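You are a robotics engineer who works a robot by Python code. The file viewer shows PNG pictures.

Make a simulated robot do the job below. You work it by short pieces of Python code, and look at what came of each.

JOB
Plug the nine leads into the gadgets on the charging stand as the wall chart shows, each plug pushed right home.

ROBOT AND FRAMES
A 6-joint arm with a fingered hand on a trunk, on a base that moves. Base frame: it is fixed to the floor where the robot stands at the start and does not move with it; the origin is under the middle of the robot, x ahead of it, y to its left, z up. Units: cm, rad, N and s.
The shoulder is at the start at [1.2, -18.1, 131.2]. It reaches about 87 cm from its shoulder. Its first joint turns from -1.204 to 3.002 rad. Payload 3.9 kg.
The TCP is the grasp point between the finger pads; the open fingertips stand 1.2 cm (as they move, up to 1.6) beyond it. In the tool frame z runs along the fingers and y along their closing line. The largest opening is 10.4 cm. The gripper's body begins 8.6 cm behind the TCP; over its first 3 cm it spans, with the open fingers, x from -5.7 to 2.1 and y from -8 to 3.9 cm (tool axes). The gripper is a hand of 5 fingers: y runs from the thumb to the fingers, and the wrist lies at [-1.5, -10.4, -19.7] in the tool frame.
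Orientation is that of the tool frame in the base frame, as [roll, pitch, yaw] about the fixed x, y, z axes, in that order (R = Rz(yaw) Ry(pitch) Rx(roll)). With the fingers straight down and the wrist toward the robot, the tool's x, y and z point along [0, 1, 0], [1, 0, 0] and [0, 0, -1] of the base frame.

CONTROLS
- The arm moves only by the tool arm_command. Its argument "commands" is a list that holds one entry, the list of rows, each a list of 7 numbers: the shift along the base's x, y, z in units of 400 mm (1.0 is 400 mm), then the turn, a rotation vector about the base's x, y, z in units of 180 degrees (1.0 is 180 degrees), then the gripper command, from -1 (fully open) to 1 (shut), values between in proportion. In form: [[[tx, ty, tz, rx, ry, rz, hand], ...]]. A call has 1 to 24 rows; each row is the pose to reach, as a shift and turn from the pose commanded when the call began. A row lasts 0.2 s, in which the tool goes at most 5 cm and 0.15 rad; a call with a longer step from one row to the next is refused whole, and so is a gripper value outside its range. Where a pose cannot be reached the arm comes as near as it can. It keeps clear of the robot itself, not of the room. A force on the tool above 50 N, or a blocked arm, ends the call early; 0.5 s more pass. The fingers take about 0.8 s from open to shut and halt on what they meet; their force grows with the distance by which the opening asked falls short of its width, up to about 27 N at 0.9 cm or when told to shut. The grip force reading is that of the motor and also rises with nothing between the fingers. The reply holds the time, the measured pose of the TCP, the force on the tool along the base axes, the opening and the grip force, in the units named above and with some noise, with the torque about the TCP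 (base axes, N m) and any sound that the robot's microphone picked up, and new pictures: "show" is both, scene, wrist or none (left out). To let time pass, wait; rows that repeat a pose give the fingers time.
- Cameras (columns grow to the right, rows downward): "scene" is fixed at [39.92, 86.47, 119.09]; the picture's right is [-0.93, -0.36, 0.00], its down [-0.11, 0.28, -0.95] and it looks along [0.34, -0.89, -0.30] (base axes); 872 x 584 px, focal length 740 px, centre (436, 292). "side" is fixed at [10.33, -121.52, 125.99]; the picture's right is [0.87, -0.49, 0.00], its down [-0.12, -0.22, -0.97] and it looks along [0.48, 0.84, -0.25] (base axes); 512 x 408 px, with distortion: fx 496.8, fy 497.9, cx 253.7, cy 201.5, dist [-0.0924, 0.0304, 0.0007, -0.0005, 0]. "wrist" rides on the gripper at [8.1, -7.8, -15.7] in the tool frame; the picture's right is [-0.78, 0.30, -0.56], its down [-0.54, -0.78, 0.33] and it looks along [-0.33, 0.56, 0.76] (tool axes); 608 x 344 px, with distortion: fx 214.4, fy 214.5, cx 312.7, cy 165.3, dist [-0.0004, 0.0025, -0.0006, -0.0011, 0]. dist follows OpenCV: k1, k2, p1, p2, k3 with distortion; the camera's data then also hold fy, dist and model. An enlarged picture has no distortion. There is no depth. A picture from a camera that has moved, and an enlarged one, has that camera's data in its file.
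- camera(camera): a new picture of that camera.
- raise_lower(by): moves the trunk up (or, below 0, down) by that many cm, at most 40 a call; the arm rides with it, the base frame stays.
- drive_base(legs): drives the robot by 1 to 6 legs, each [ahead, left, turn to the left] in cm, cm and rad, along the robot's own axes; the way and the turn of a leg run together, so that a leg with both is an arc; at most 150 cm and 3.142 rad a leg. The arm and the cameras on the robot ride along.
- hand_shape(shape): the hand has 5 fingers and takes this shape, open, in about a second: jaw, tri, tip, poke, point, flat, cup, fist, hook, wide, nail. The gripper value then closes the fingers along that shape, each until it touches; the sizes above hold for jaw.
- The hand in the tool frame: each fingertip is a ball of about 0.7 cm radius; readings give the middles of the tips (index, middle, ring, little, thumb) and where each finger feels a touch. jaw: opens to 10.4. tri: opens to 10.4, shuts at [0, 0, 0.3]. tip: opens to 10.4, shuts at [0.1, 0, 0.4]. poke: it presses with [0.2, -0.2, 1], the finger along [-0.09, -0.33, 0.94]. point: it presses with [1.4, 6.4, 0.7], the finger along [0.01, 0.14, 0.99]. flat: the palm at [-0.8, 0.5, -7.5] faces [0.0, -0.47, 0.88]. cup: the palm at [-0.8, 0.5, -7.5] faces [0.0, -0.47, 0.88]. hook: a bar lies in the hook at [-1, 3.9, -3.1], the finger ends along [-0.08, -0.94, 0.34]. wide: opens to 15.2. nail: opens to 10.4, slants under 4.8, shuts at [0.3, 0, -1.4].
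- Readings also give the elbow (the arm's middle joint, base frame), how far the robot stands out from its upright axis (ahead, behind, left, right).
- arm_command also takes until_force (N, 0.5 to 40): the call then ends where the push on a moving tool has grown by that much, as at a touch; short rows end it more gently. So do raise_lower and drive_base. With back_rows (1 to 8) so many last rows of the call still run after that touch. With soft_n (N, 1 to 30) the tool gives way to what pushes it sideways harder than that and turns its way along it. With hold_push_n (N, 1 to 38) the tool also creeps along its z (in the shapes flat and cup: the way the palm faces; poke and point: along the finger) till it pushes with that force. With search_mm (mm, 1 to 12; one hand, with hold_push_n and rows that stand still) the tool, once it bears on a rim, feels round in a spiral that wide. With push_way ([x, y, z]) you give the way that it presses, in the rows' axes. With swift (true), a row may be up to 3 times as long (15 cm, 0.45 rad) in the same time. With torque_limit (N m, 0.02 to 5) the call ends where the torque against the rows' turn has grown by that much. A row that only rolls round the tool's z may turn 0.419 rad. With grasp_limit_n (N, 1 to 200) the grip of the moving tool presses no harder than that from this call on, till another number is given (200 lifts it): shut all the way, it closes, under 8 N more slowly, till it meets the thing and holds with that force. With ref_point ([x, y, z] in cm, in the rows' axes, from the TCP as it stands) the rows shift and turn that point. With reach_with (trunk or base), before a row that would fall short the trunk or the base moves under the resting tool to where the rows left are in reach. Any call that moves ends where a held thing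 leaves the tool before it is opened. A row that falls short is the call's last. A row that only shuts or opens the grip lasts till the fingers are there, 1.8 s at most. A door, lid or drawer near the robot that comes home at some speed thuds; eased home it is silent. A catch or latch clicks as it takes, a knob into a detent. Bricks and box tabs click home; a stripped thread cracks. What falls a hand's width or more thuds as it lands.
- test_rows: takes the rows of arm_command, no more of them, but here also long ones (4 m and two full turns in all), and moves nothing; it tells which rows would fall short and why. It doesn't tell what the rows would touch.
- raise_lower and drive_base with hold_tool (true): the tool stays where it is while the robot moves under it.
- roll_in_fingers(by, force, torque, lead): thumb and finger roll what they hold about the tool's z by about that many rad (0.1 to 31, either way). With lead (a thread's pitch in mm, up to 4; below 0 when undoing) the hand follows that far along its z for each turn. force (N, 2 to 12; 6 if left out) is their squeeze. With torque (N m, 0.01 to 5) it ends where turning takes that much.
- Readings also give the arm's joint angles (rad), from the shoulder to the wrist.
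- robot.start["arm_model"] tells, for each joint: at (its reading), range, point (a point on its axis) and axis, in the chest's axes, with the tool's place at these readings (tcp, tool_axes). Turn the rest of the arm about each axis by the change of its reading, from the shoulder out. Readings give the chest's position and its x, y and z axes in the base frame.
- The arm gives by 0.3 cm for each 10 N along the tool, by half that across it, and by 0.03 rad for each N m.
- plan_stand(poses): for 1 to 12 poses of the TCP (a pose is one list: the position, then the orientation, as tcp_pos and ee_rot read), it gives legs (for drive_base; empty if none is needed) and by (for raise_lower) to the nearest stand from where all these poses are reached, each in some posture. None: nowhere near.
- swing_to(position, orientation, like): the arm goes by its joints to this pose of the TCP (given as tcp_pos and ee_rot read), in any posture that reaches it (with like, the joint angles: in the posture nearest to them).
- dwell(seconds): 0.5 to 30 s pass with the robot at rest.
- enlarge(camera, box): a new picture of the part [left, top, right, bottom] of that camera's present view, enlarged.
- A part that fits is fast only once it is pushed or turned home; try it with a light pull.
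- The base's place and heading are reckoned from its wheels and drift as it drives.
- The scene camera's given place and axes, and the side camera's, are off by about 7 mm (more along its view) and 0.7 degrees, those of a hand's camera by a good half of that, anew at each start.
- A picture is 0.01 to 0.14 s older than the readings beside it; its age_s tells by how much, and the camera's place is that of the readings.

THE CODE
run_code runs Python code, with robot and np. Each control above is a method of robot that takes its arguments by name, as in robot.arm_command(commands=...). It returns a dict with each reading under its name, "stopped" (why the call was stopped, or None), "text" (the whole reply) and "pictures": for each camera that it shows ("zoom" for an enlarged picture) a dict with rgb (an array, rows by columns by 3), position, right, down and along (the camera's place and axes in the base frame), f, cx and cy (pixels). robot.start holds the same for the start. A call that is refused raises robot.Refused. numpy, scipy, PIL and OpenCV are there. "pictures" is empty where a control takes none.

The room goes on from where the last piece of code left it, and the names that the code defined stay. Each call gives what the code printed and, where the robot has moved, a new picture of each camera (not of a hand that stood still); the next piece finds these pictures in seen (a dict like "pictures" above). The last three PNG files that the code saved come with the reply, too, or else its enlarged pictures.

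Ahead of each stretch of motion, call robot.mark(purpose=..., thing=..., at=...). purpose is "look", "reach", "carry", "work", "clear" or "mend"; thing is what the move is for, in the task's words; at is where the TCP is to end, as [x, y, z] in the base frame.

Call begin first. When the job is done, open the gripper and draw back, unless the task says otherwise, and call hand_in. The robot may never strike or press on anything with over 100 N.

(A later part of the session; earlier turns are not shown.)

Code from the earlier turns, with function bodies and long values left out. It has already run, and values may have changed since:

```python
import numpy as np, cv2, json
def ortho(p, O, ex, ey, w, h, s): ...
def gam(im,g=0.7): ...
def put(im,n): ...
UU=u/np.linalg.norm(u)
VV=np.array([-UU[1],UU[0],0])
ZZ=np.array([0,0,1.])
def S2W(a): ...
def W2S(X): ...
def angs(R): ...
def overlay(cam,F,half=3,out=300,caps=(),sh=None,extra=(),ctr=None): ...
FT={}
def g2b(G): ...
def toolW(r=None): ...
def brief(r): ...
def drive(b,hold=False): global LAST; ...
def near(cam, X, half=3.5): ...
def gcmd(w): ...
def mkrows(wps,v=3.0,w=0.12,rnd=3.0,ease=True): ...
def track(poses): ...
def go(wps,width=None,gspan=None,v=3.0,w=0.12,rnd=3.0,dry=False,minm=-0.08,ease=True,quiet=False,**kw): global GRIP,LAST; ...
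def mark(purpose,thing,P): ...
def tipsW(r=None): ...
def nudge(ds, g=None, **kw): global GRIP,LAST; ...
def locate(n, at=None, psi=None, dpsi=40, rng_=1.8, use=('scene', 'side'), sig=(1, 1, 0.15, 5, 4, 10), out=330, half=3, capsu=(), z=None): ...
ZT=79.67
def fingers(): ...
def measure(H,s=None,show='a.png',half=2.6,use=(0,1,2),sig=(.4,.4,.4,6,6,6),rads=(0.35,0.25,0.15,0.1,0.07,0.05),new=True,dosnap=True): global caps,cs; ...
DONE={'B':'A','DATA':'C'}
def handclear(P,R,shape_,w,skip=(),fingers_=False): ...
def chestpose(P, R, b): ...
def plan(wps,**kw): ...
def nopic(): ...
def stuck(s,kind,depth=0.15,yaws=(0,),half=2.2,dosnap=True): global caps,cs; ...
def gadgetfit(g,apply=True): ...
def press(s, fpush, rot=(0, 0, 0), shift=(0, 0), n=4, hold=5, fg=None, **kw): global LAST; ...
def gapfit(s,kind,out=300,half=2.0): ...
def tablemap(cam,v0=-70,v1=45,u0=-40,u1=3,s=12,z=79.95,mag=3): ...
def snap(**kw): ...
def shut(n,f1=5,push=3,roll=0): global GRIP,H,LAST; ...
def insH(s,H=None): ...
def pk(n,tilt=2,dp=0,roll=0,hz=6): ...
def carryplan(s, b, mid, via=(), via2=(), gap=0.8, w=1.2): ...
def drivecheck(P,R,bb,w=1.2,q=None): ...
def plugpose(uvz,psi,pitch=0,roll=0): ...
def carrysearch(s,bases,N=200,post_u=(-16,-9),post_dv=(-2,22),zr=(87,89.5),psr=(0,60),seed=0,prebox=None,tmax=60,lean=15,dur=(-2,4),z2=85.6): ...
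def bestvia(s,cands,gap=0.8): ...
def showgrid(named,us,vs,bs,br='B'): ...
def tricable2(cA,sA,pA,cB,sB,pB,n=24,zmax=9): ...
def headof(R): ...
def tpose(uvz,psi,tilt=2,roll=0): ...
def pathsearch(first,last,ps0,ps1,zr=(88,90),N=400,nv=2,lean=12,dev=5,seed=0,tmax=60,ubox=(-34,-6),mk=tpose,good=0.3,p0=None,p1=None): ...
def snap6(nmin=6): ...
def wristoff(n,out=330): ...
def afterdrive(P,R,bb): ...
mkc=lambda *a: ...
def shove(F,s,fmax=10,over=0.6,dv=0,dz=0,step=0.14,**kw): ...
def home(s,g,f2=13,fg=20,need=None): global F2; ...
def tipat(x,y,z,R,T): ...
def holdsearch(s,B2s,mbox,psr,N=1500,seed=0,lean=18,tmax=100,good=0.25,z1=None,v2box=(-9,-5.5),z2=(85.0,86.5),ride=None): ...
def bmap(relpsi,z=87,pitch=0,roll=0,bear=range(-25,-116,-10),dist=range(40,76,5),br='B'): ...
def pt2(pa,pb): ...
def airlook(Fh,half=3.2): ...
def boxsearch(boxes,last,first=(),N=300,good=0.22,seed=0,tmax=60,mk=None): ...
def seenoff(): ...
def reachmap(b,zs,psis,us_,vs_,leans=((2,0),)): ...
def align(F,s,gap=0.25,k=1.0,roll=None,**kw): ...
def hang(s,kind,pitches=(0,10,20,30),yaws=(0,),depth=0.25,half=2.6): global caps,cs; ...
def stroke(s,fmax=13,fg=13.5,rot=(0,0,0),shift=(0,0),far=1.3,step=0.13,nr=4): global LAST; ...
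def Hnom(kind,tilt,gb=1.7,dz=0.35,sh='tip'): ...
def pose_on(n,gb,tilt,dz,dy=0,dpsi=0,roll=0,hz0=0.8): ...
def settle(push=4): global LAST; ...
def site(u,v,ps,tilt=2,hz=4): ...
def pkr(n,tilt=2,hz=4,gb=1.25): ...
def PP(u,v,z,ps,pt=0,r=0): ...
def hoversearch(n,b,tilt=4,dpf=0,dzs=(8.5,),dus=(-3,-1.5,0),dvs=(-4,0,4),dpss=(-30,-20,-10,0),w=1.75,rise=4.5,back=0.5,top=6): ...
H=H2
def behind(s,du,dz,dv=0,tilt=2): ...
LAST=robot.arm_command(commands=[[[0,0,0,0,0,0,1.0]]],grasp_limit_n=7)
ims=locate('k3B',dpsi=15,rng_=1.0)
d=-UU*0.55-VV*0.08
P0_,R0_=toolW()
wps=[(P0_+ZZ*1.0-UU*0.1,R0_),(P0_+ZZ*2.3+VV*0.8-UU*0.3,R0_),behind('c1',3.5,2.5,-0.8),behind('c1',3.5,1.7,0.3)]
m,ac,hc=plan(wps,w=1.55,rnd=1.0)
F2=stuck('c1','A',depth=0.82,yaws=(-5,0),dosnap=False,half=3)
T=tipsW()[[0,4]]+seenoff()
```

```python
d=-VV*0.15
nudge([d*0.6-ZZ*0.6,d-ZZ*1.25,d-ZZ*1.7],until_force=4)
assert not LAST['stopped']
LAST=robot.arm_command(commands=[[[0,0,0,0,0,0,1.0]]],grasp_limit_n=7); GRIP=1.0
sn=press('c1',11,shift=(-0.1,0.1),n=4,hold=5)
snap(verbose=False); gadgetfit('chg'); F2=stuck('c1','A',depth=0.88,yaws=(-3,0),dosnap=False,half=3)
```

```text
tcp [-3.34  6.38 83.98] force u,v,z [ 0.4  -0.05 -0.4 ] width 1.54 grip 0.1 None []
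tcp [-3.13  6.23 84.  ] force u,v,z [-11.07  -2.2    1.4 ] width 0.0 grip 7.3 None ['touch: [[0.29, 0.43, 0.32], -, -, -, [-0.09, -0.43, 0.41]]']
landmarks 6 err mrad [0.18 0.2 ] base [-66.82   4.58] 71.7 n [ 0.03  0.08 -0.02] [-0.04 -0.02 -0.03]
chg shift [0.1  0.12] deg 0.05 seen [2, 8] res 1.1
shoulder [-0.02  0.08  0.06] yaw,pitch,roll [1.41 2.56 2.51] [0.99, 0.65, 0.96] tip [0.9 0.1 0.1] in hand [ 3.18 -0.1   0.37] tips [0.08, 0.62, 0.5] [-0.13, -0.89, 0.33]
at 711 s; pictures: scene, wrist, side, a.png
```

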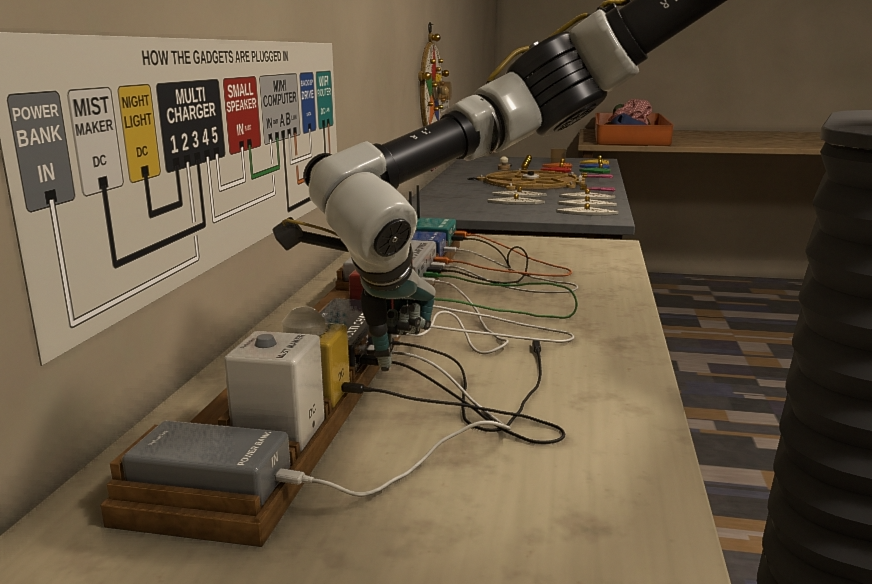

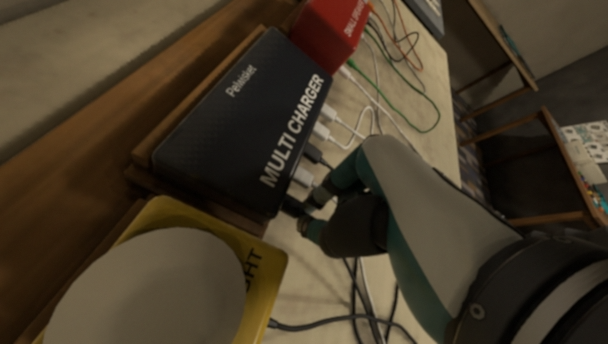

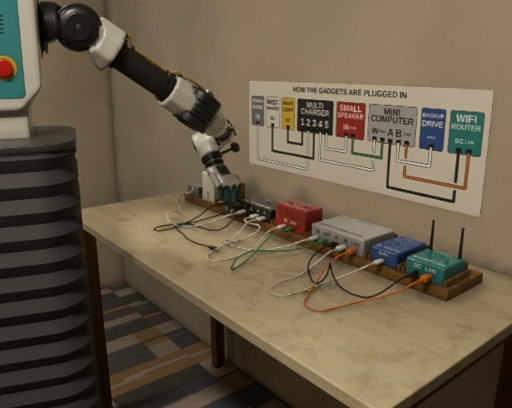

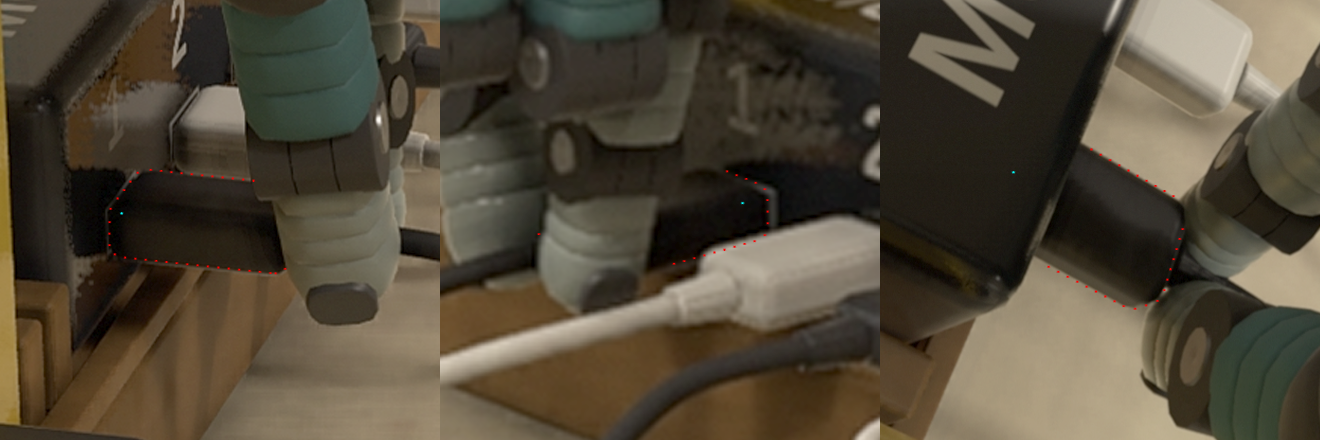

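```python
mark('clear','plug in charger 1',toolW()[0]+ZZ*4-UU*2)
d=-UU*0.6
nudge([d*0.35,d*0.8,d,d],g=gcmd(1.8)); print(LAST['fingertips'][0],LAST['fingertips'][4])
out,bb=hoversearch('k3B',(-67,-4,68),7,0,dzs=(7.5,),dus=(0,2),dvs=(0,3),dpss=(0,15),w=1.9,rise=3.2,back=1.0,top=3)
P0_,R0_=toolW(); tgt=out[0][6][-1]
first=[(P0_+ZZ*1.2-UU*0.1,R0_),(P0_+ZZ*3.4-UU*1.5,R0_)]
wps=pathsearch(first,[tgt],0,-77,zr=(88,89),N=80,nv=1,lean=6,dev=3,tmax=15,good=0.2)
m,ac,hc=plan(wps,w=1.9,rnd=1.5); assert m>0.1 and ac>1.5 and hc>0.1
mark('reach','DC plug of the mist maker lead',pk('k3B',7)[1][0])
go(wps,v=2.3,w=0.13,rnd=1.5,quiet=True); assert not LAST['stopped']
drive(bb); snap()
ims=locate('k3B',dpsi=10,rng_=0.8); Fw,im=wristoff('k3B'); print('seenoff',W2S(seenoff())-W2S(np.zeros(3)))
put(np.hstack(ims+[im]),'a.png')
c=near('wrist',Fw['t']-Fw['R'][:,0]*1.0,5.5); h=Fw['R'][:,0]; l=Fw['R'][:,1]; o=Fw['t']+h*3+l*4; o[2]=ZT+0.5
im=np.ascontiguousarray(gam(ortho(c,o,-l,-h,8,8,70),0.8))
for a in range(-4,5):
    for b_ in range(-5,4): cv2.circle(im,(int((4-a)*70),int((3-b_)*70)),2,(0,255,255),-1)
put(im,'b.png')
```

```text
tcp [-3.43  6.22 84.13] force u,v,z [-0.1   0.01  0.  ] width 1.98 grip 0.1 None []
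[0.0, 1.65, 0.35] [0.05, -1.79, 0.25]
0.11 (7.5, 0, 0, 0) [-20.32   1.58  88.02]    drive clear (9.0, -1, [-20.8, -10.0, 88.0]) | mid [-20.5, -4.2, 88.0] end [-20.8, -10.0, 88.0]
0.11 (7.5, 2, 0, 0) [-18.32   1.71  88.02]    drive clear (9.0, -1, [-18.8, -10.0, 88.0]) | mid [-18.5, -4.1, 88.0] end [-18.8, -10.0, 88.0]
0.12 (7.5, 0, 0, 15) [-20.75   1.42  88.02]    drive clear (9.0, -1, [-21.2, -10.1, 88.0]) | mid [-21.0, -4.3, 88.0] end [-21.2, -10.1, 88.0]
margin 0.18 [([-12.3, 3.3, 88.2], -24.0, 1.0, 4.0)]
   rows 16 margin 0.18 at 2 arm clear 8.4 hand clear (0.57, 30, [0.0, 1.6, 0.4]) at 0 end q [-0.8   1.36  1.45 -1.24  1.31  0.67]
   off target [ 0.03  0.08 -0.17] [-0.16  0.15  0.22]
{'clock': 717.1, 'stopped': None, 'tcp_pos': [61.37, -9.84, 88.25], 'ft_force': [-0.3, 0.3, 0.3], 'moment': [-0.01, -0.01, -0.02], 'gripper_width': 1.85, 'finger_force': 0.1, 'joint angles': [-0.798, 1.363, 0.0, 1.464, -1.248, 1.312, 0.681]} tips [-0.02, 1.55, 0.41] [-0.02, -1.75, 0.25]
base [-66.68  -3.88] 68.4
few landmarks []
k3B [-20.52 -11.74  80.18] [-80.98  -0.22  -1.61] [0.69, 0.85] 16.4
  wrist sees k3B off [0.06 0.21 0.  ] 0.1 [0.61]
seenoff [ 0.08 -0.03  0.06]
at 717 s; pictures: scene, wrist, side, a.png, b.png
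```

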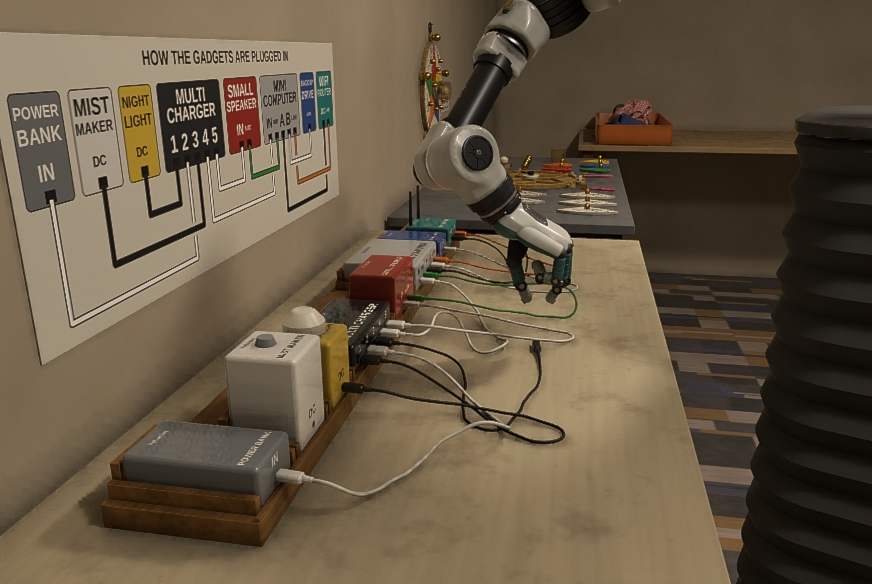

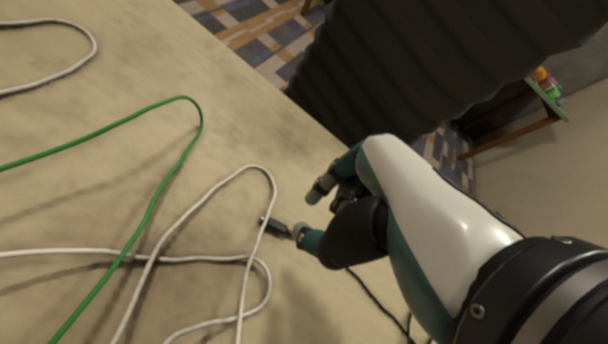

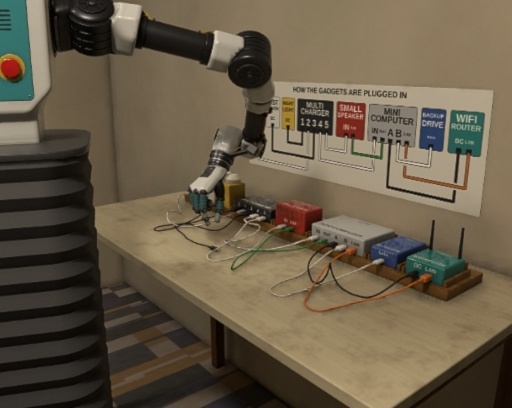

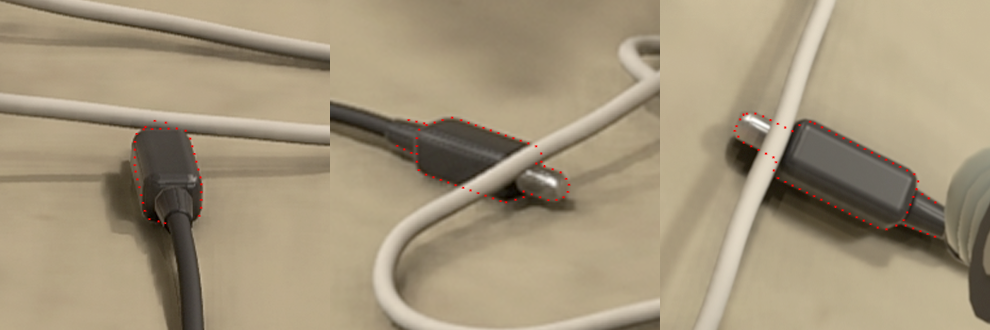

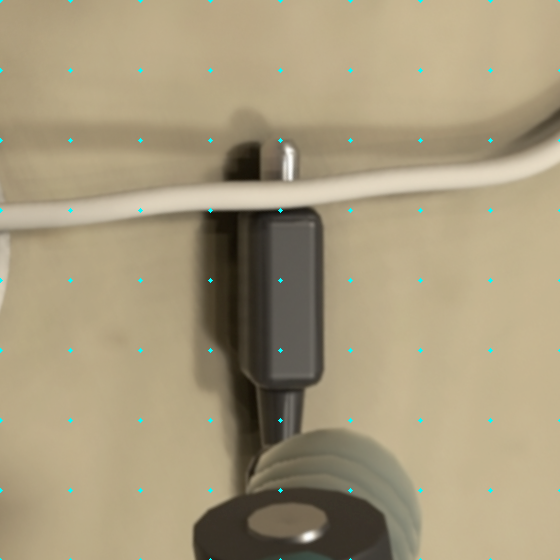

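```python
for g in ('bank','mist','light','chg','spk','pc','drv','rt'): gadgetfit(g)
order=['bank','light','c1','c2','c3','c4','c5','spIN','AUX','cIN','OUT','A','B','LAN','DATA','rDC','rLAN']
IM={s:gapfit(s,DONE[s],220) for s in order}
blank=np.zeros_like(IM['bank'][0])
tl=[x for s in order for x in IM[s]]+[blank]*2
put(np.vstack([np.hstack(tl[i:i+6]) for i in range(0,18,6)]),'a.png'); put(np.vstack([np.hstack(tl[i:i+6]) for i in range(18,36,6)]),'b.png')
```

```text
bank shift [0.03 0.1 ] deg -0.1 seen [3, 0] res 0.1
mist shift [ 0. -0.] deg 0.0 seen [4, 0] res 0.5
light shift [-0.09  0.09] deg 0.0 seen [1, 0] res 0.7
chg shift [0.09 0.11] deg 0.05 seen [7, 9] res 1.8
spk shift [-0.06  0.09] deg -0.35 seen [6, 6] res 1.1
pc shift [ 0.07 -0.  ] deg 0.09 seen [8, 10] res 1.5
drv shift [-0.1   0.04] deg 0.05 seen [3, 4] res 2.0
rt shift [-0.09 -0.07] deg -0.08 seen [2, 5] res 0.9
bank shoulder [-0.04  0.04  0.  ] [-3.93  1.05 -0.88] [1.0, 0.54]
light shoulder [-0.04  0.04  0.02] [-1.16  1.08  0.69] [1.0, 0.38]
c1 shoulder [-0.01  0.06  0.04] [1.61 1.92 2.37] [0.95, 0.58]
c2 shoulder [-0.05  0.05  0.01] [ 1.14  2.32 -1.08] [0.92, 0.6]
c3 shoulder [-0.03  0.07  0.05] [-1.14  2.75  1.04] [0.94, 0.59]
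c4 shoulder [-0.06  0.08  0.03] [1.18 1.39 0.3 ] [0.83, 0.73]
c5 shoulder [-0.07 -0.05  0.04] [1.35 0.   0.07] [0.89, 0.86]
spIN shoulder [-0.07  0.03 -0.  ] [0.47 1.53 1.27] [0.96, 0.79]
AUX shoulder [-0.04 -0.   -0.01] [-1.67 -0.33  5.53] [1.0, 0.9]
cIN shoulder [-0.11  0.03 -0.02] [-5.05  1.29 -1.25] [0.92, 0.96]
OUT shoulder [-0.02  0.02 -0.01] [-1.68 -0.09  0.05] [0.86, 0.77]
A shoulder [-0.04 -0.03  0.01] [1.94 1.28 1.25] [0.95, 0.62]
B shoulder [-0.09  0.04 -0.  ] [-2.09  1.59  1.36] [0.7, 0.94]
LAN shoulder [ 0.02  0.   -0.05] [-1.72 -0.92 -1.93] [0.67, 0.8]
DATA shoulder [-0.05  0.06 -0.  ] [-2.39  1.28 -2.94] [0.92, 0.94]
rDC shoulder [-0.05  0.01  0.  ] [-2.34  0.69 -1.48] [0.98, 0.9]
rLAN shoulder [-0.05  0.    0.05] [-2.39 -0.22  2.61] [0.79, 0.81]
at 717 s; pictures: a.png, b.png
```

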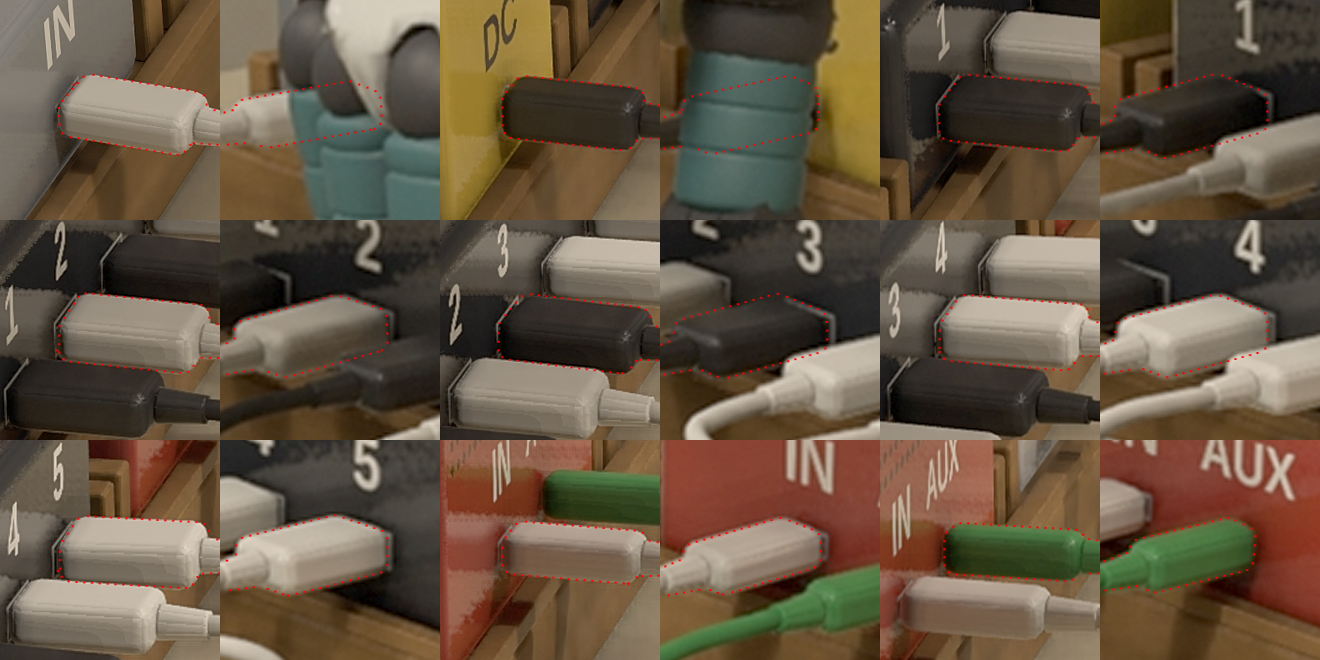

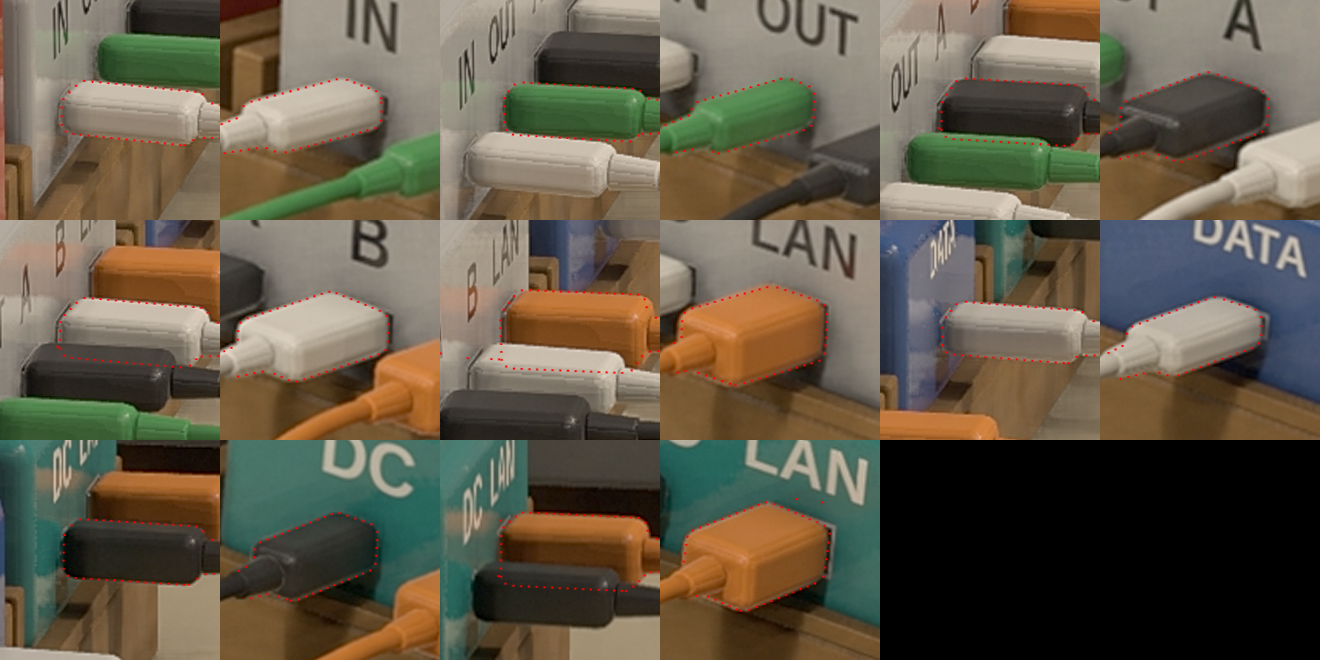

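```python
Ffix=FT['k3B']; FT['k3B']=dict(Ffix); FT['k3B']['t']=Fw['t'].copy()
w=[pose_on('k3B',1.75,7,3.0,0.05,0,-1),pose_on('k3B',1.75,7,0.15,0.05,0,-1)]
m,ac,hc=plan(w,w=1.85,rnd=1.0); assert m>0.1 and ac>1.5 and hc>0.5
go(w,v=1.3,w=0.1,rnd=1.0,quiet=True); assert not LAST['stopped']
snap(verbose=False); SOFF_=seenoff(); settle(4)
snap(verbose=False); Fw,im=wristoff('k3B')
T=tipsW()[[0,4]]+seenoff(); print((T-Fw['t'])@Fw['R'])
X=Ffix['t']-Ffix['R'][:,0]*1.2; caps=fingers()
put(np.hstack([overlay(near(k,X,3.5),Ffix if k!='wrist' else Fw,2.9,440,caps=caps) for k in('scene','side','wrist')]),'a.png')
```

```text
rows 6 margin 0.42 at 5 arm clear 7.4 hand clear (2.6, -1, [0.1, 3.0, -2.1]) at 5 end q [-0.41  0.97  1.2  -1.69  1.58  0.61]
   off target [-0.11  0.3  -0.07] [ 0.17 -0.25  0.27]
few landmarks []
   press [0.1, -1.1, 3.6] tips over table [0.9  1.02] touch [None, None, None, None, [-0.63, -1.9, 1.06]] width 1.76
few landmarks []
  wrist sees k3B off [-0.12 -0.07  0.  ] 1.1 [0.64]
[[-1.97 -1.61  0.34]
 [-1.95  1.69  0.53]]
at 720 s; pictures: scene, wrist, side, a.png
```

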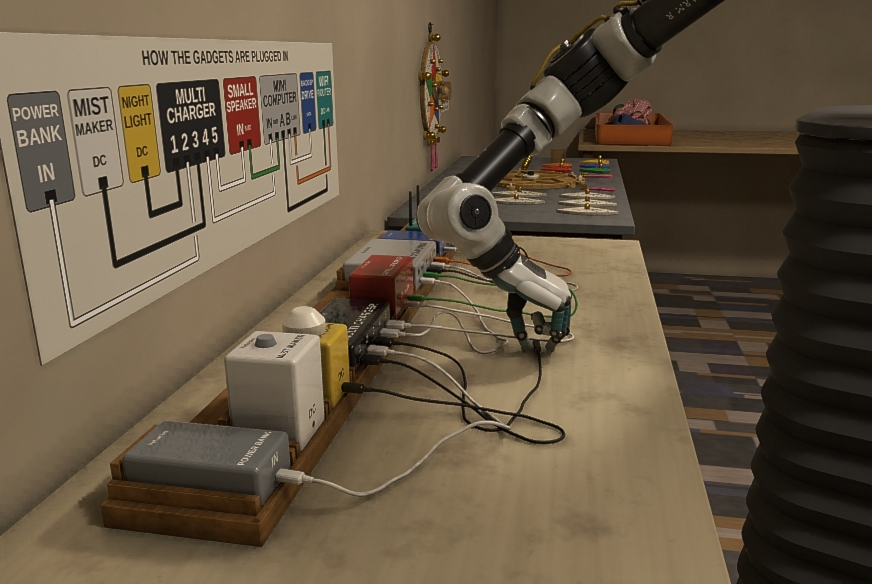

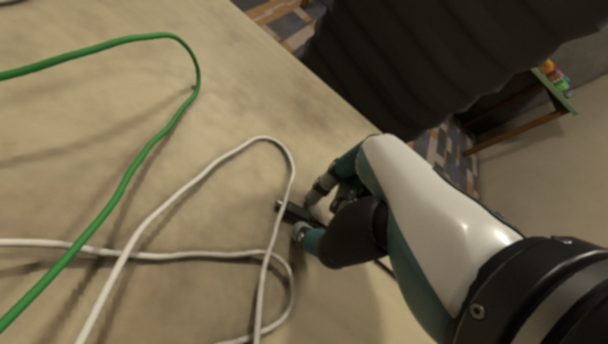

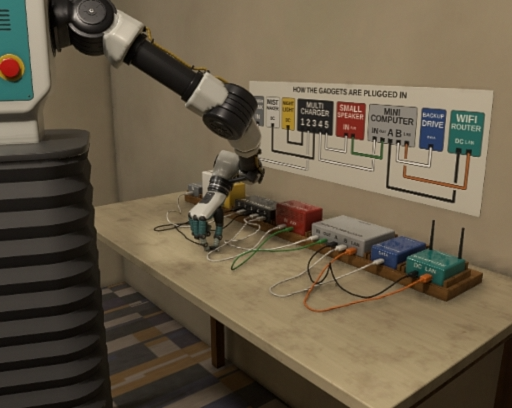

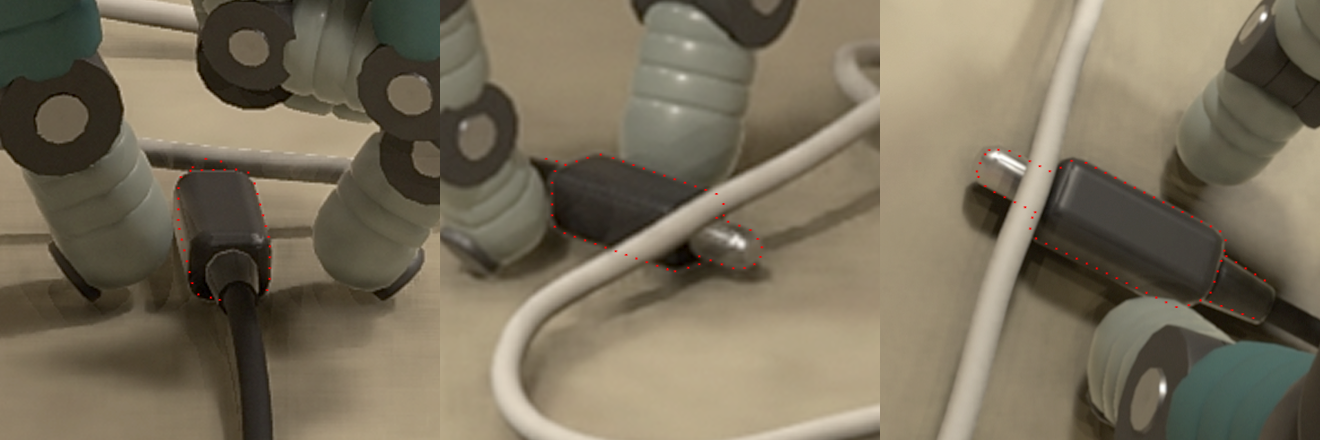

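```python
FT['k3B']=Fw
shut('k3B',8,3)
print(LAST['finger_force'])
h=Fw['R'][:,0]
mark('carry','mist maker lead DC plug to mist maker DC',S2W([-3,23.5,84.4]))
nudge([ZZ*0.25-h*0.1,ZZ*0.4-h*0.7,ZZ*0.7-h*1.4,ZZ*1.4-h*2.0,ZZ*2.2-h*2.4],grasp_limit_n=11)
F,H2=measure(H); print(LAST['finger_force'],LAST['fingertips'][0],LAST['fingertips'][4],angs(np.diag([1,-1,-1.])@H2['R']))
```

```text
shut: width 0.72 tips [0.17 0.95 0.41] [ 0.03 -1.2   0.28] over table [0.89 0.97] touch [[0.16, 0.45, 0.43], None, None, None, [-0.02, -0.79, 0.41]] in hand [ 1.89 -0.08  0.98]
7.7
tcp [-21.35  -7.02  83.22] force u,v,z [ 0.53 -0.57  1.  ] width 0.59 grip 11.3 None ['touch: [[0.24, 0.5, 0.39], -, -, -, [0.07, -0.57, 0.21]]']
few landmarks []
plug [-20.77  -9.22  82.51] yaw,pitch,roll [-75.44   1.02   3.21] q [0.89, 0.72, 0.9] | in hand [ 2.06 -0.16  0.94] moved [ 0.17 -0.08 -0.04] [ 4.44 -1.05  4.47]
11.3 [0.17, 0.95, 0.41] [0.16, -1.14, 0.33] [ 5.17 -5.71  4.5 ]
at 723 s; pictures: scene, wrist, side, a.png
```

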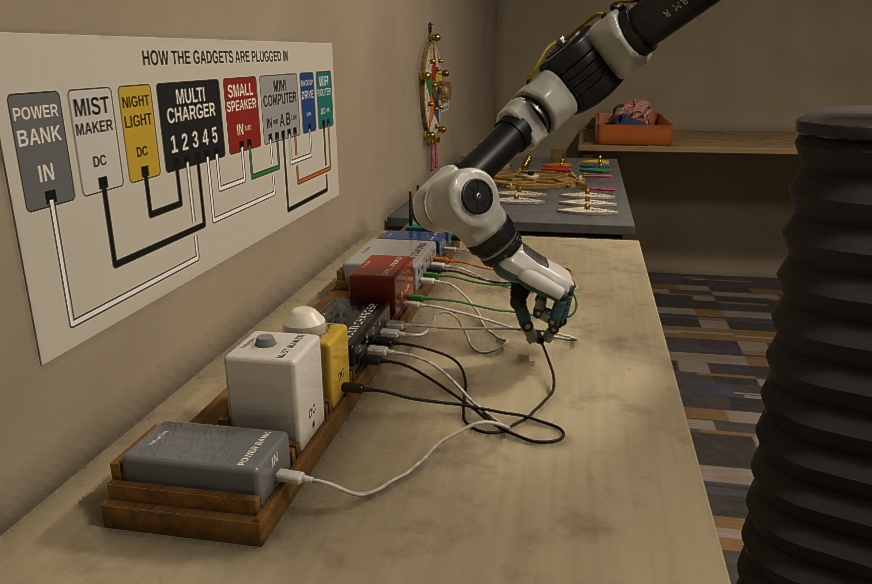

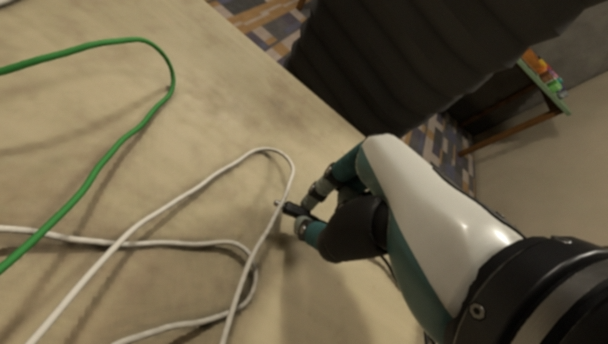

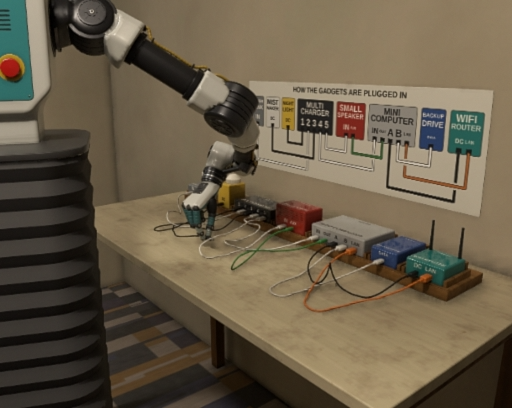

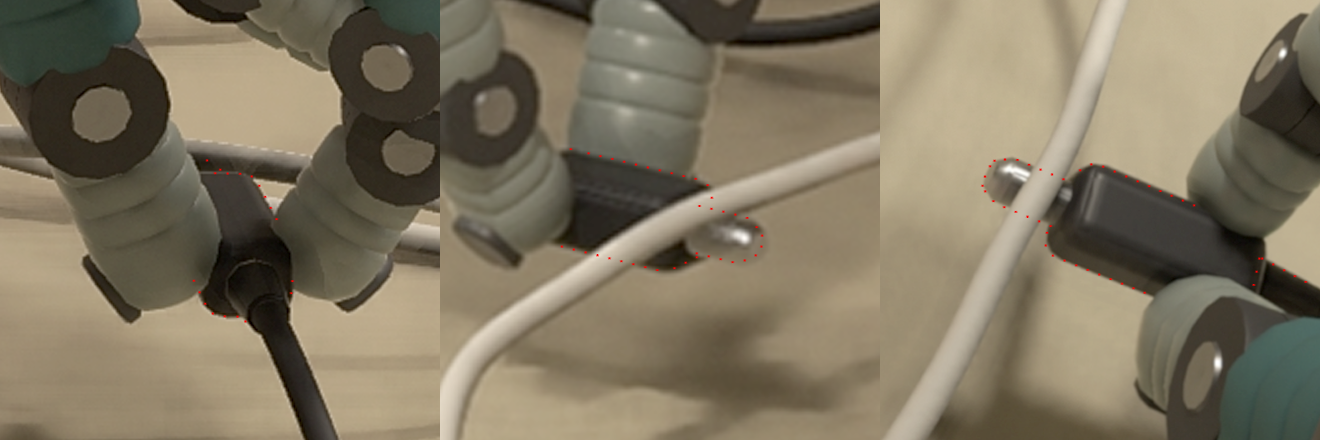

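```python
H=H2
w=[plugpose((-20.9,-7.2,82.2),-75,-9,3),plugpose((-20.8,-4.2,82.3),-73,-13,3)]
m,ac,hc=plan(w,w=0.6,rnd=1.0); assert m>0.1 and hc>0.5
go(w,v=1.2,w=0.1,rnd=1.0,quiet=True); assert not LAST['stopped']
F,H2=measure(H,half=4); print(LAST['finger_force'],LAST['ft_force'],angs(np.diag([1,-1,-1.])@H2['R']))
```

```text
rows 5 margin 0.41 at 0 arm clear 9.0 hand clear (4.92, -1, [0.1, 2.4, -2.1]) at 0 end q [-0.35  0.97  1.24 -1.55  1.57  0.49]
   off target [ 0.04 -0.19 -0.16] [-0.25  0.29 -0.11]
few landmarks []
plug [-20.83  -4.62  82.28] yaw,pitch,roll [-77.64 -11.87   1.5 ] q [0.79, 0.9, 0.98] | in hand [ 2.18 -0.04  0.82] moved [ 0.13  0.12 -0.12] [-0.12 -1.23 -4.34]
10.7 [-0.3, 0.1, 0.3] [ 0.73 -4.8   3.97]
at 725 s; pictures: scene, wrist, side, a.png
```

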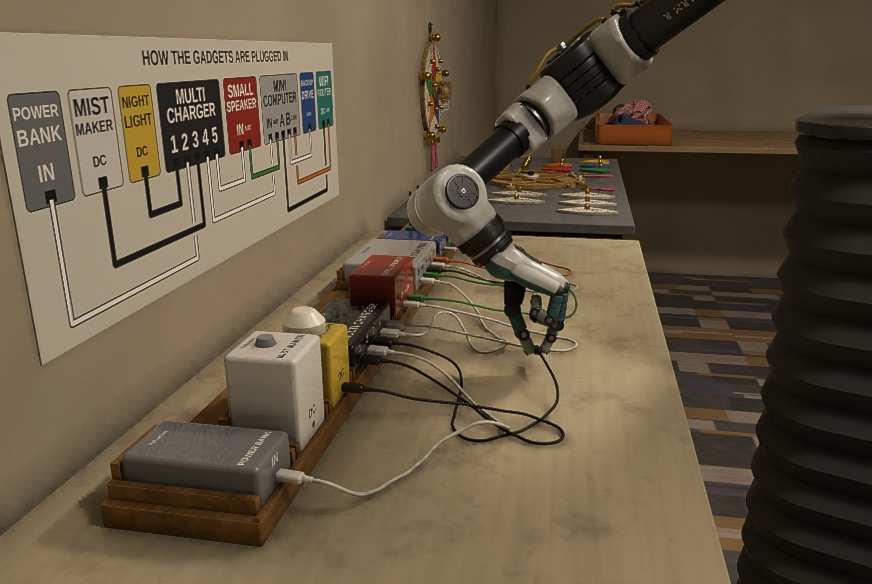

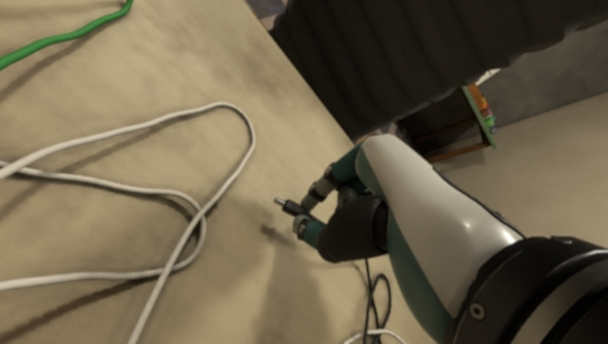

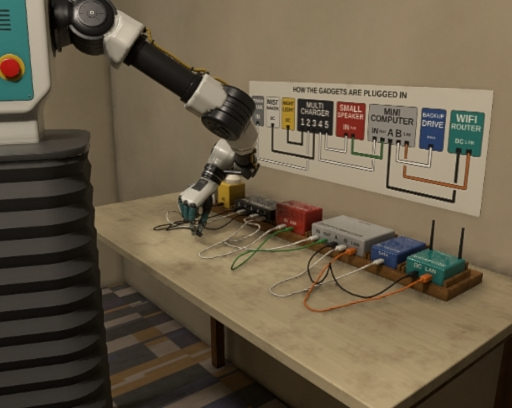

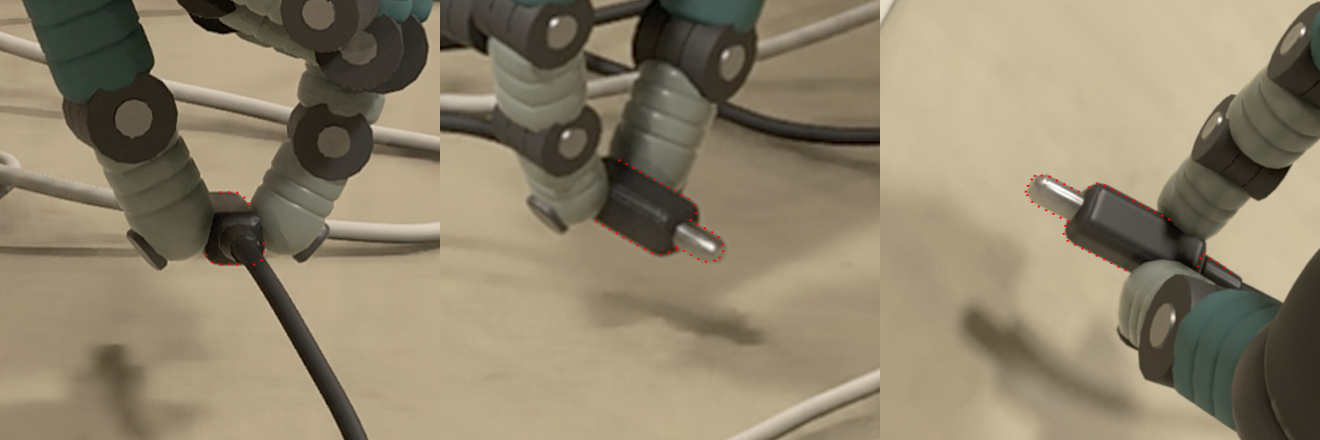

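```python
H=H2
put(np.vstack([tablemap('scene',-25,42,-34,3,16),tablemap('side',-25,42,-34,3,16)]),'c.png')
print(handclear(insH('mist')[1][0]-UU*0.4,insH('mist')[1][1],'tip',0.5),handclear(*insH('mist')[1],'tip',0.5))
res=carrysearch('mist',[(-68,23,78),(-68,21,80),(-69,26,75),(-68,19,82)],N=300,post_u=(-16,-11),post_dv=(1,7),zr=(87,88.5),psr=(-50,-15),tmax=45,lean=6,dur=(-1,2))
```

```text
(0.92, 1, [0.6, -3.2, -7.7]) (0.53, 1, [0.6, -3.2, -7.7])
0.28 (-68, 23, 78) mid [-13.7  17.9  87.8] -47 via [-16.3  -9.8  86.6] [-74.   0.   2.] pre [-14.  -17.9  87.8] -56
0.29 (-69, 26, 75) mid [-15.7  17.7  87.6] -40 via [-17.3 -10.6  86.4] [-59.  -1.   3.] pre [-14.7 -18.2  87.6] -46
0.29 (-68, 23, 78) mid [-15.4  17.7  87.3] -44 via [-18.5  -8.9  86.1] [-74.  -6.  -1.] pre [-15.7 -17.8  87.3] -53
0.27 (-69, 26, 75) mid [-13.4  17.1  87.6] -21 via [-18.   -9.   86.4] [-70.  -3.   0.] pre [-12.5 -19.1  87.6] -27
0.28 (-68, 23, 78) mid [-15.6  18.9  87. ] -24 via [-17.7  -7.6  85.8] [-66.  -6.   2.] pre [-15.7 -16.7  87. ] -34
0.28 (-69, 26, 75) mid [-14.2  19.1  87.9] -20 via [-17.9  -6.5  86.7] [-60.  -5.   4.] pre [-13.  -17.   87.9] -27
300 tried
at 725 s; pictures: c.png
```

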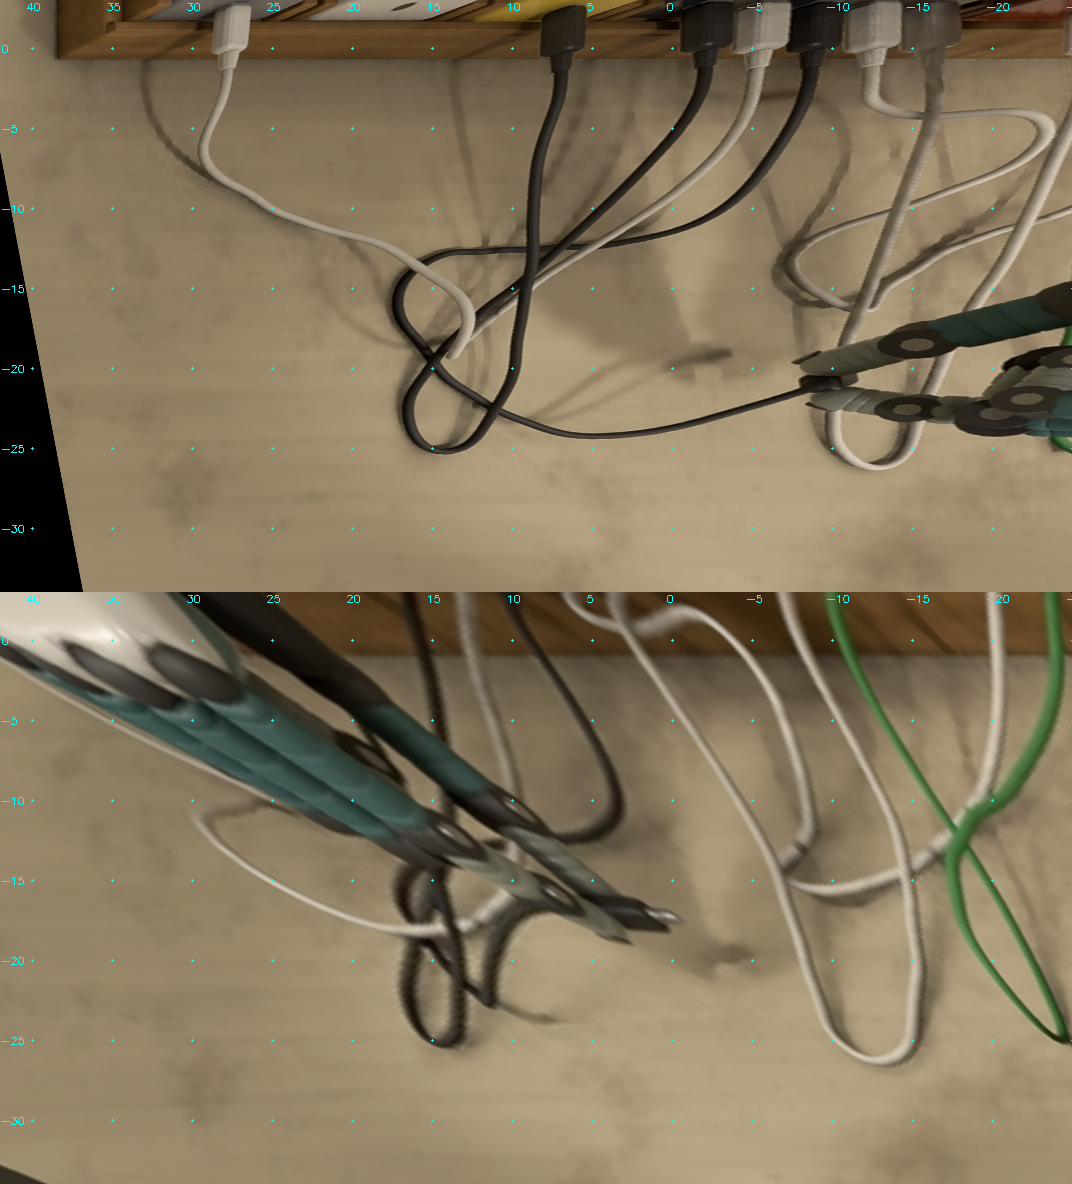

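```python
for bq in((-68,20,78),(-68,22.5,75),(-68,25,72)):
  for ps,v in((-15,24),(-30,24),(-20,22)):
    print(bq,ps,v)
    w1,w2,bb=carryplan('mist',bq,((-13,v,88),ps),via=[((-19.3,-4.8,85.5),-62,-5,0)],via2=[((-6,23.5,85.3),-3)],w=0.6)
drivecheck(*w1[-1],bb,0.6); nopic()
```

```text
(-68, 20, 78) -15 24
before the drive the plug is at [-11.78  -9.09  88.  ]
   rows 10 margin 0.04 at 6 arm clear 9.6 hand clear (5.54, -1, [0.1, 2.4, -2.1]) at 0 end q [-0.26  1.08  1.41 -2.15  1.95 -0.06]
whole margin 0.04 at 6 of 17 end 0.27 [ 0.01  0.99  0.92 -2.59  1.73 -0.69]
(-68, 20, 78) -30 24
before the drive the plug is at [-11.78  -9.09  88.  ]
   rows 9 margin 0.04 at 8 arm clear 9.6 hand clear (5.52, -1, [0.1, 2.4, -2.1]) at 0 end q [-0.2   1.06  1.27 -2.04  1.96  0.08]
whole margin 0.04 at 7 of 16 end 0.27 [ 0.01  0.99  0.92 -2.59  1.73 -0.69]
(-68, 20, 78) -20 22
before the drive the plug is at [-12.12 -11.06  88.  ]
   rows 10 margin 0.09 at 6 arm clear 9.6 hand clear (5.5, -1, [0.1, 2.4, -2.1]) at 0 end q [-0.35  1.14  1.4  -2.03  1.87  0.01]
whole margin 0.09 at 5 of 17 end 0.27 [ 0.01  0.99  0.92 -2.59  1.73 -0.69]
(-68, 22.5, 75) -15 24
before the drive the plug is at [-11.87  -8.69  88.  ]
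   rows 11 margin 0.03 at 7 arm clear 9.6 hand clear (5.51, -1, [0.1, 2.4, -2.1]) at 0 end q [-0.26  1.07  1.44 -2.18  1.95 -0.09]
whole margin 0.03 at 7 of 18 end 0.24 [ 0.02  0.98  0.95 -2.62  1.73 -0.72]
(-68, 22.5, 75) -30 24
before the drive the plug is at [-11.87  -8.69  88.  ]
   rows 9 margin 0.03 at 8 arm clear 9.6 hand clear (5.51, -1, [0.1, 2.4, -2.1]) at 0 end q [-0.19  1.05  1.3  -2.08  1.97  0.05]
whole margin 0.03 at 7 of 16 end 0.24 [ 0.02  0.98  0.95 -2.62  1.73 -0.72]
(-68, 22.5, 75) -20 22
before the drive the plug is at [-12.1  -10.68  88.  ]
   rows 10 margin 0.08 at 6 arm clear 9.6 hand clear (5.52, -1, [0.1, 2.4, -2.1]) at 0 end q [-0.34  1.13  1.42 -2.06  1.88 -0.02]
whole margin 0.08 at 6 of 17 end 0.24 [ 0.02  0.98  0.95 -2.62  1.73 -0.72]
(-68, 25, 72) -15 24
before the drive the plug is at [-11.85  -8.31  88.  ]
   rows 11 margin 0.02 at 7 arm clear 9.6 hand clear (5.54, -1, [0.1, 2.4, -2.1]) at 0 end q [-0.26  1.07  1.47 -2.22  1.96 -0.12]
whole margin 0.02 at 7 of 18 end 0.21 [ 0.02  0.97  0.98 -2.65  1.73 -0.74]
(-68, 25, 72) -30 24
before the drive the plug is at [-11.85  -8.31  88.  ]
   rows 9 margin 0.02 at 8 arm clear 9.6 hand clear (5.52, -1, [0.1, 2.4, -2.1]) at 0 end q [-0.19  1.05  1.32 -2.12  1.98  0.02]
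whole margin 0.02 at 7 of 16 end 0.21 [ 0.02  0.97  0.98 -2.65  1.73 -0.74]
(-68, 25, 72) -20 22
before the drive the plug is at [-11.98 -10.31  88.  ]
   rows 11 margin 0.07 at 6 arm clear 9.6 hand clear (5.5, -1, [0.1, 2.4, -2.1]) at 0 end q [-0.33  1.12  1.44 -2.1   1.89 -0.05]
whole margin 0.07 at 6 of 17 end 0.21 [ 0.02  0.97  0.98 -2.65  1.73 -0.74]
   drive clear (9.0, -1, [-15.1, 22.8, 88.6]) | mid [-14.5, 6.7, 88.6] end [-15.1, 22.8, 88.6]
at 725 s; pictures: z.png
```

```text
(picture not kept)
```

```python
best=[]
for bq in((-68,20,78),(-68,21.5,78),(-66,18,80),(-66,21,77)):
  bb=g2b(bq)[0]
  for u in(-15,-12):
   for v in(20,22):
    for ps in(-50,-35,-20):
      for pt,r_ in((-12,0),(-12,8),(-12,-8),(-5,8)):
        mid=((u,v,87.6),ps,pt,r_); pm=chestpose(*plugpose(*mid),bb); pre=W2S(pm[0]+pm[1]@H['t'])
        w1=[plugpose((-19,-4.6+(pre[1]+4.6)*0.3,85.6),-70,-12,r_*0.5),pm]
        w2=[plugpose((-6,23.2,85.3),-6,-4,0)]+insH('mist')[:2]
        ms,qs=track(mkrows(w1+[chestpose(*x,bb) for x in w2],3.5,0.2,2.5,False)); best.append((round(float(ms.min()),2),round(float(pre[1]),1),bq,u,v,ps,pt,r_))
best.sort(key=lambda r:-(min(r[0],0.25)+0.008*r[1]+0.0005*r[5]-0.002*abs(r[7])))
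for r in best[:10]: print(r)
nopic()
```

```text
(0.18, -12.2, (-68, 21.5, 78), -15, 22, -20, -12, 0)
(0.18, -12.7, (-68, 21.5, 78), -12, 22, -20, -12, 0)
(0.19, -14.2, (-68, 21.5, 78), -15, 20, -20, -12, 0)
(0.19, -12.7, (-68, 21.5, 78), -12, 22, -20, -12, 8)
(0.19, -12.7, (-68, 21.5, 78), -12, 22, -20, -5, 8)
(0.19, -14.7, (-68, 21.5, 78), -12, 20, -20, -12, 0)
(0.19, -14.2, (-68, 21.5, 78), -15, 20, -35, -12, 0)
(0.19, -12.2, (-68, 21.5, 78), -15, 22, -35, -5, 8)
(0.17, -12.2, (-68, 21.5, 78), -15, 22, -35, -12, 0)
(0.19, -14.7, (-68, 21.5, 78), -12, 20, -35, -12, 0)
at 725 s; pictures: z.png
```

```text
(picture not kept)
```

```python
w1,w2,bb=carryplan('mist',(-68,21.5,78),((-13,22,87.6),-22,-10,4),via=[((-19,-6.8,85.8),-68,-12,2)],via2=[((-6,23.2,85.3),-6,-4,0)],w=0.6)
drivecheck(*w1[-1],bb,0.6)
go(w1,v=1.6,w=0.11,quiet=True); assert not LAST['stopped']
print(LAST['finger_force'],LAST['ft_force'])
assert LAST['finger_force']>9 and np.linalg.norm(LAST['ft_force'])<3
drive(bb); snap()
F,H2=measure(H,dosnap=False)
put(np.vstack([tablemap('scene',-25,42,-34,3,16),tablemap('side',-25,42,-34,3,16)]),'c.png')
```

```text
before the drive the plug is at [-12.37 -12.54  87.6 ]
   rows 10 margin 0.35 at 5 arm clear 9.4 hand clear (5.63, -1, [0.1, 2.4, -2.1]) at 0 end q [-0.59  1.31  1.35 -1.65  1.59 -0.12]
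whole margin 0.19 at 11 of 17 end 0.29 [-0.06  1.02  0.94 -2.53  1.71 -0.68]
   drive clear (9.0, -1, [-15.0, 22.8, 88.6]) | mid [-14.4, 5.7, 88.6] end [-15.0, 22.8, 88.6]
   off target [-0.02  0.14 -0.07] [0.09 0.17 0.13]
10.9 [0.1, 0.4, 0.2]
{'clock': 730.2, 'stopped': None, 'tcp_pos': [62.68, 23.84, 89.01], 'ft_force': [0.0, 0.0, -0.1], 'moment': [-0.01, 0.01, 0.0], 'gripper_width': 0.58, 'finger_force': 10.9, 'joint angles': [-0.632, 1.347, 0.0, 1.372, -1.611, 1.559, -0.105]} tips [0.17, 0.95, 0.41] [0.23, -1.1, 0.28]
    ['touch: [[0.14, 0.53, 0.43], -, -, -, [0.2, -0.66, 0.21]]']
base [-68.18  22.02] 77.9
few landmarks ['l_mist']
plug [-13.28  22.64  87.56] yaw,pitch,roll [-21.62 -10.29   2.32] q [0.23, 0.97, 0.86] | in hand [ 2.07 -0.06  0.86] moved [-0.11 -0.02  0.03] [-1.73  0.17  0.21]
at 730 s; pictures: scene, wrist, side, a.png, c.png
```

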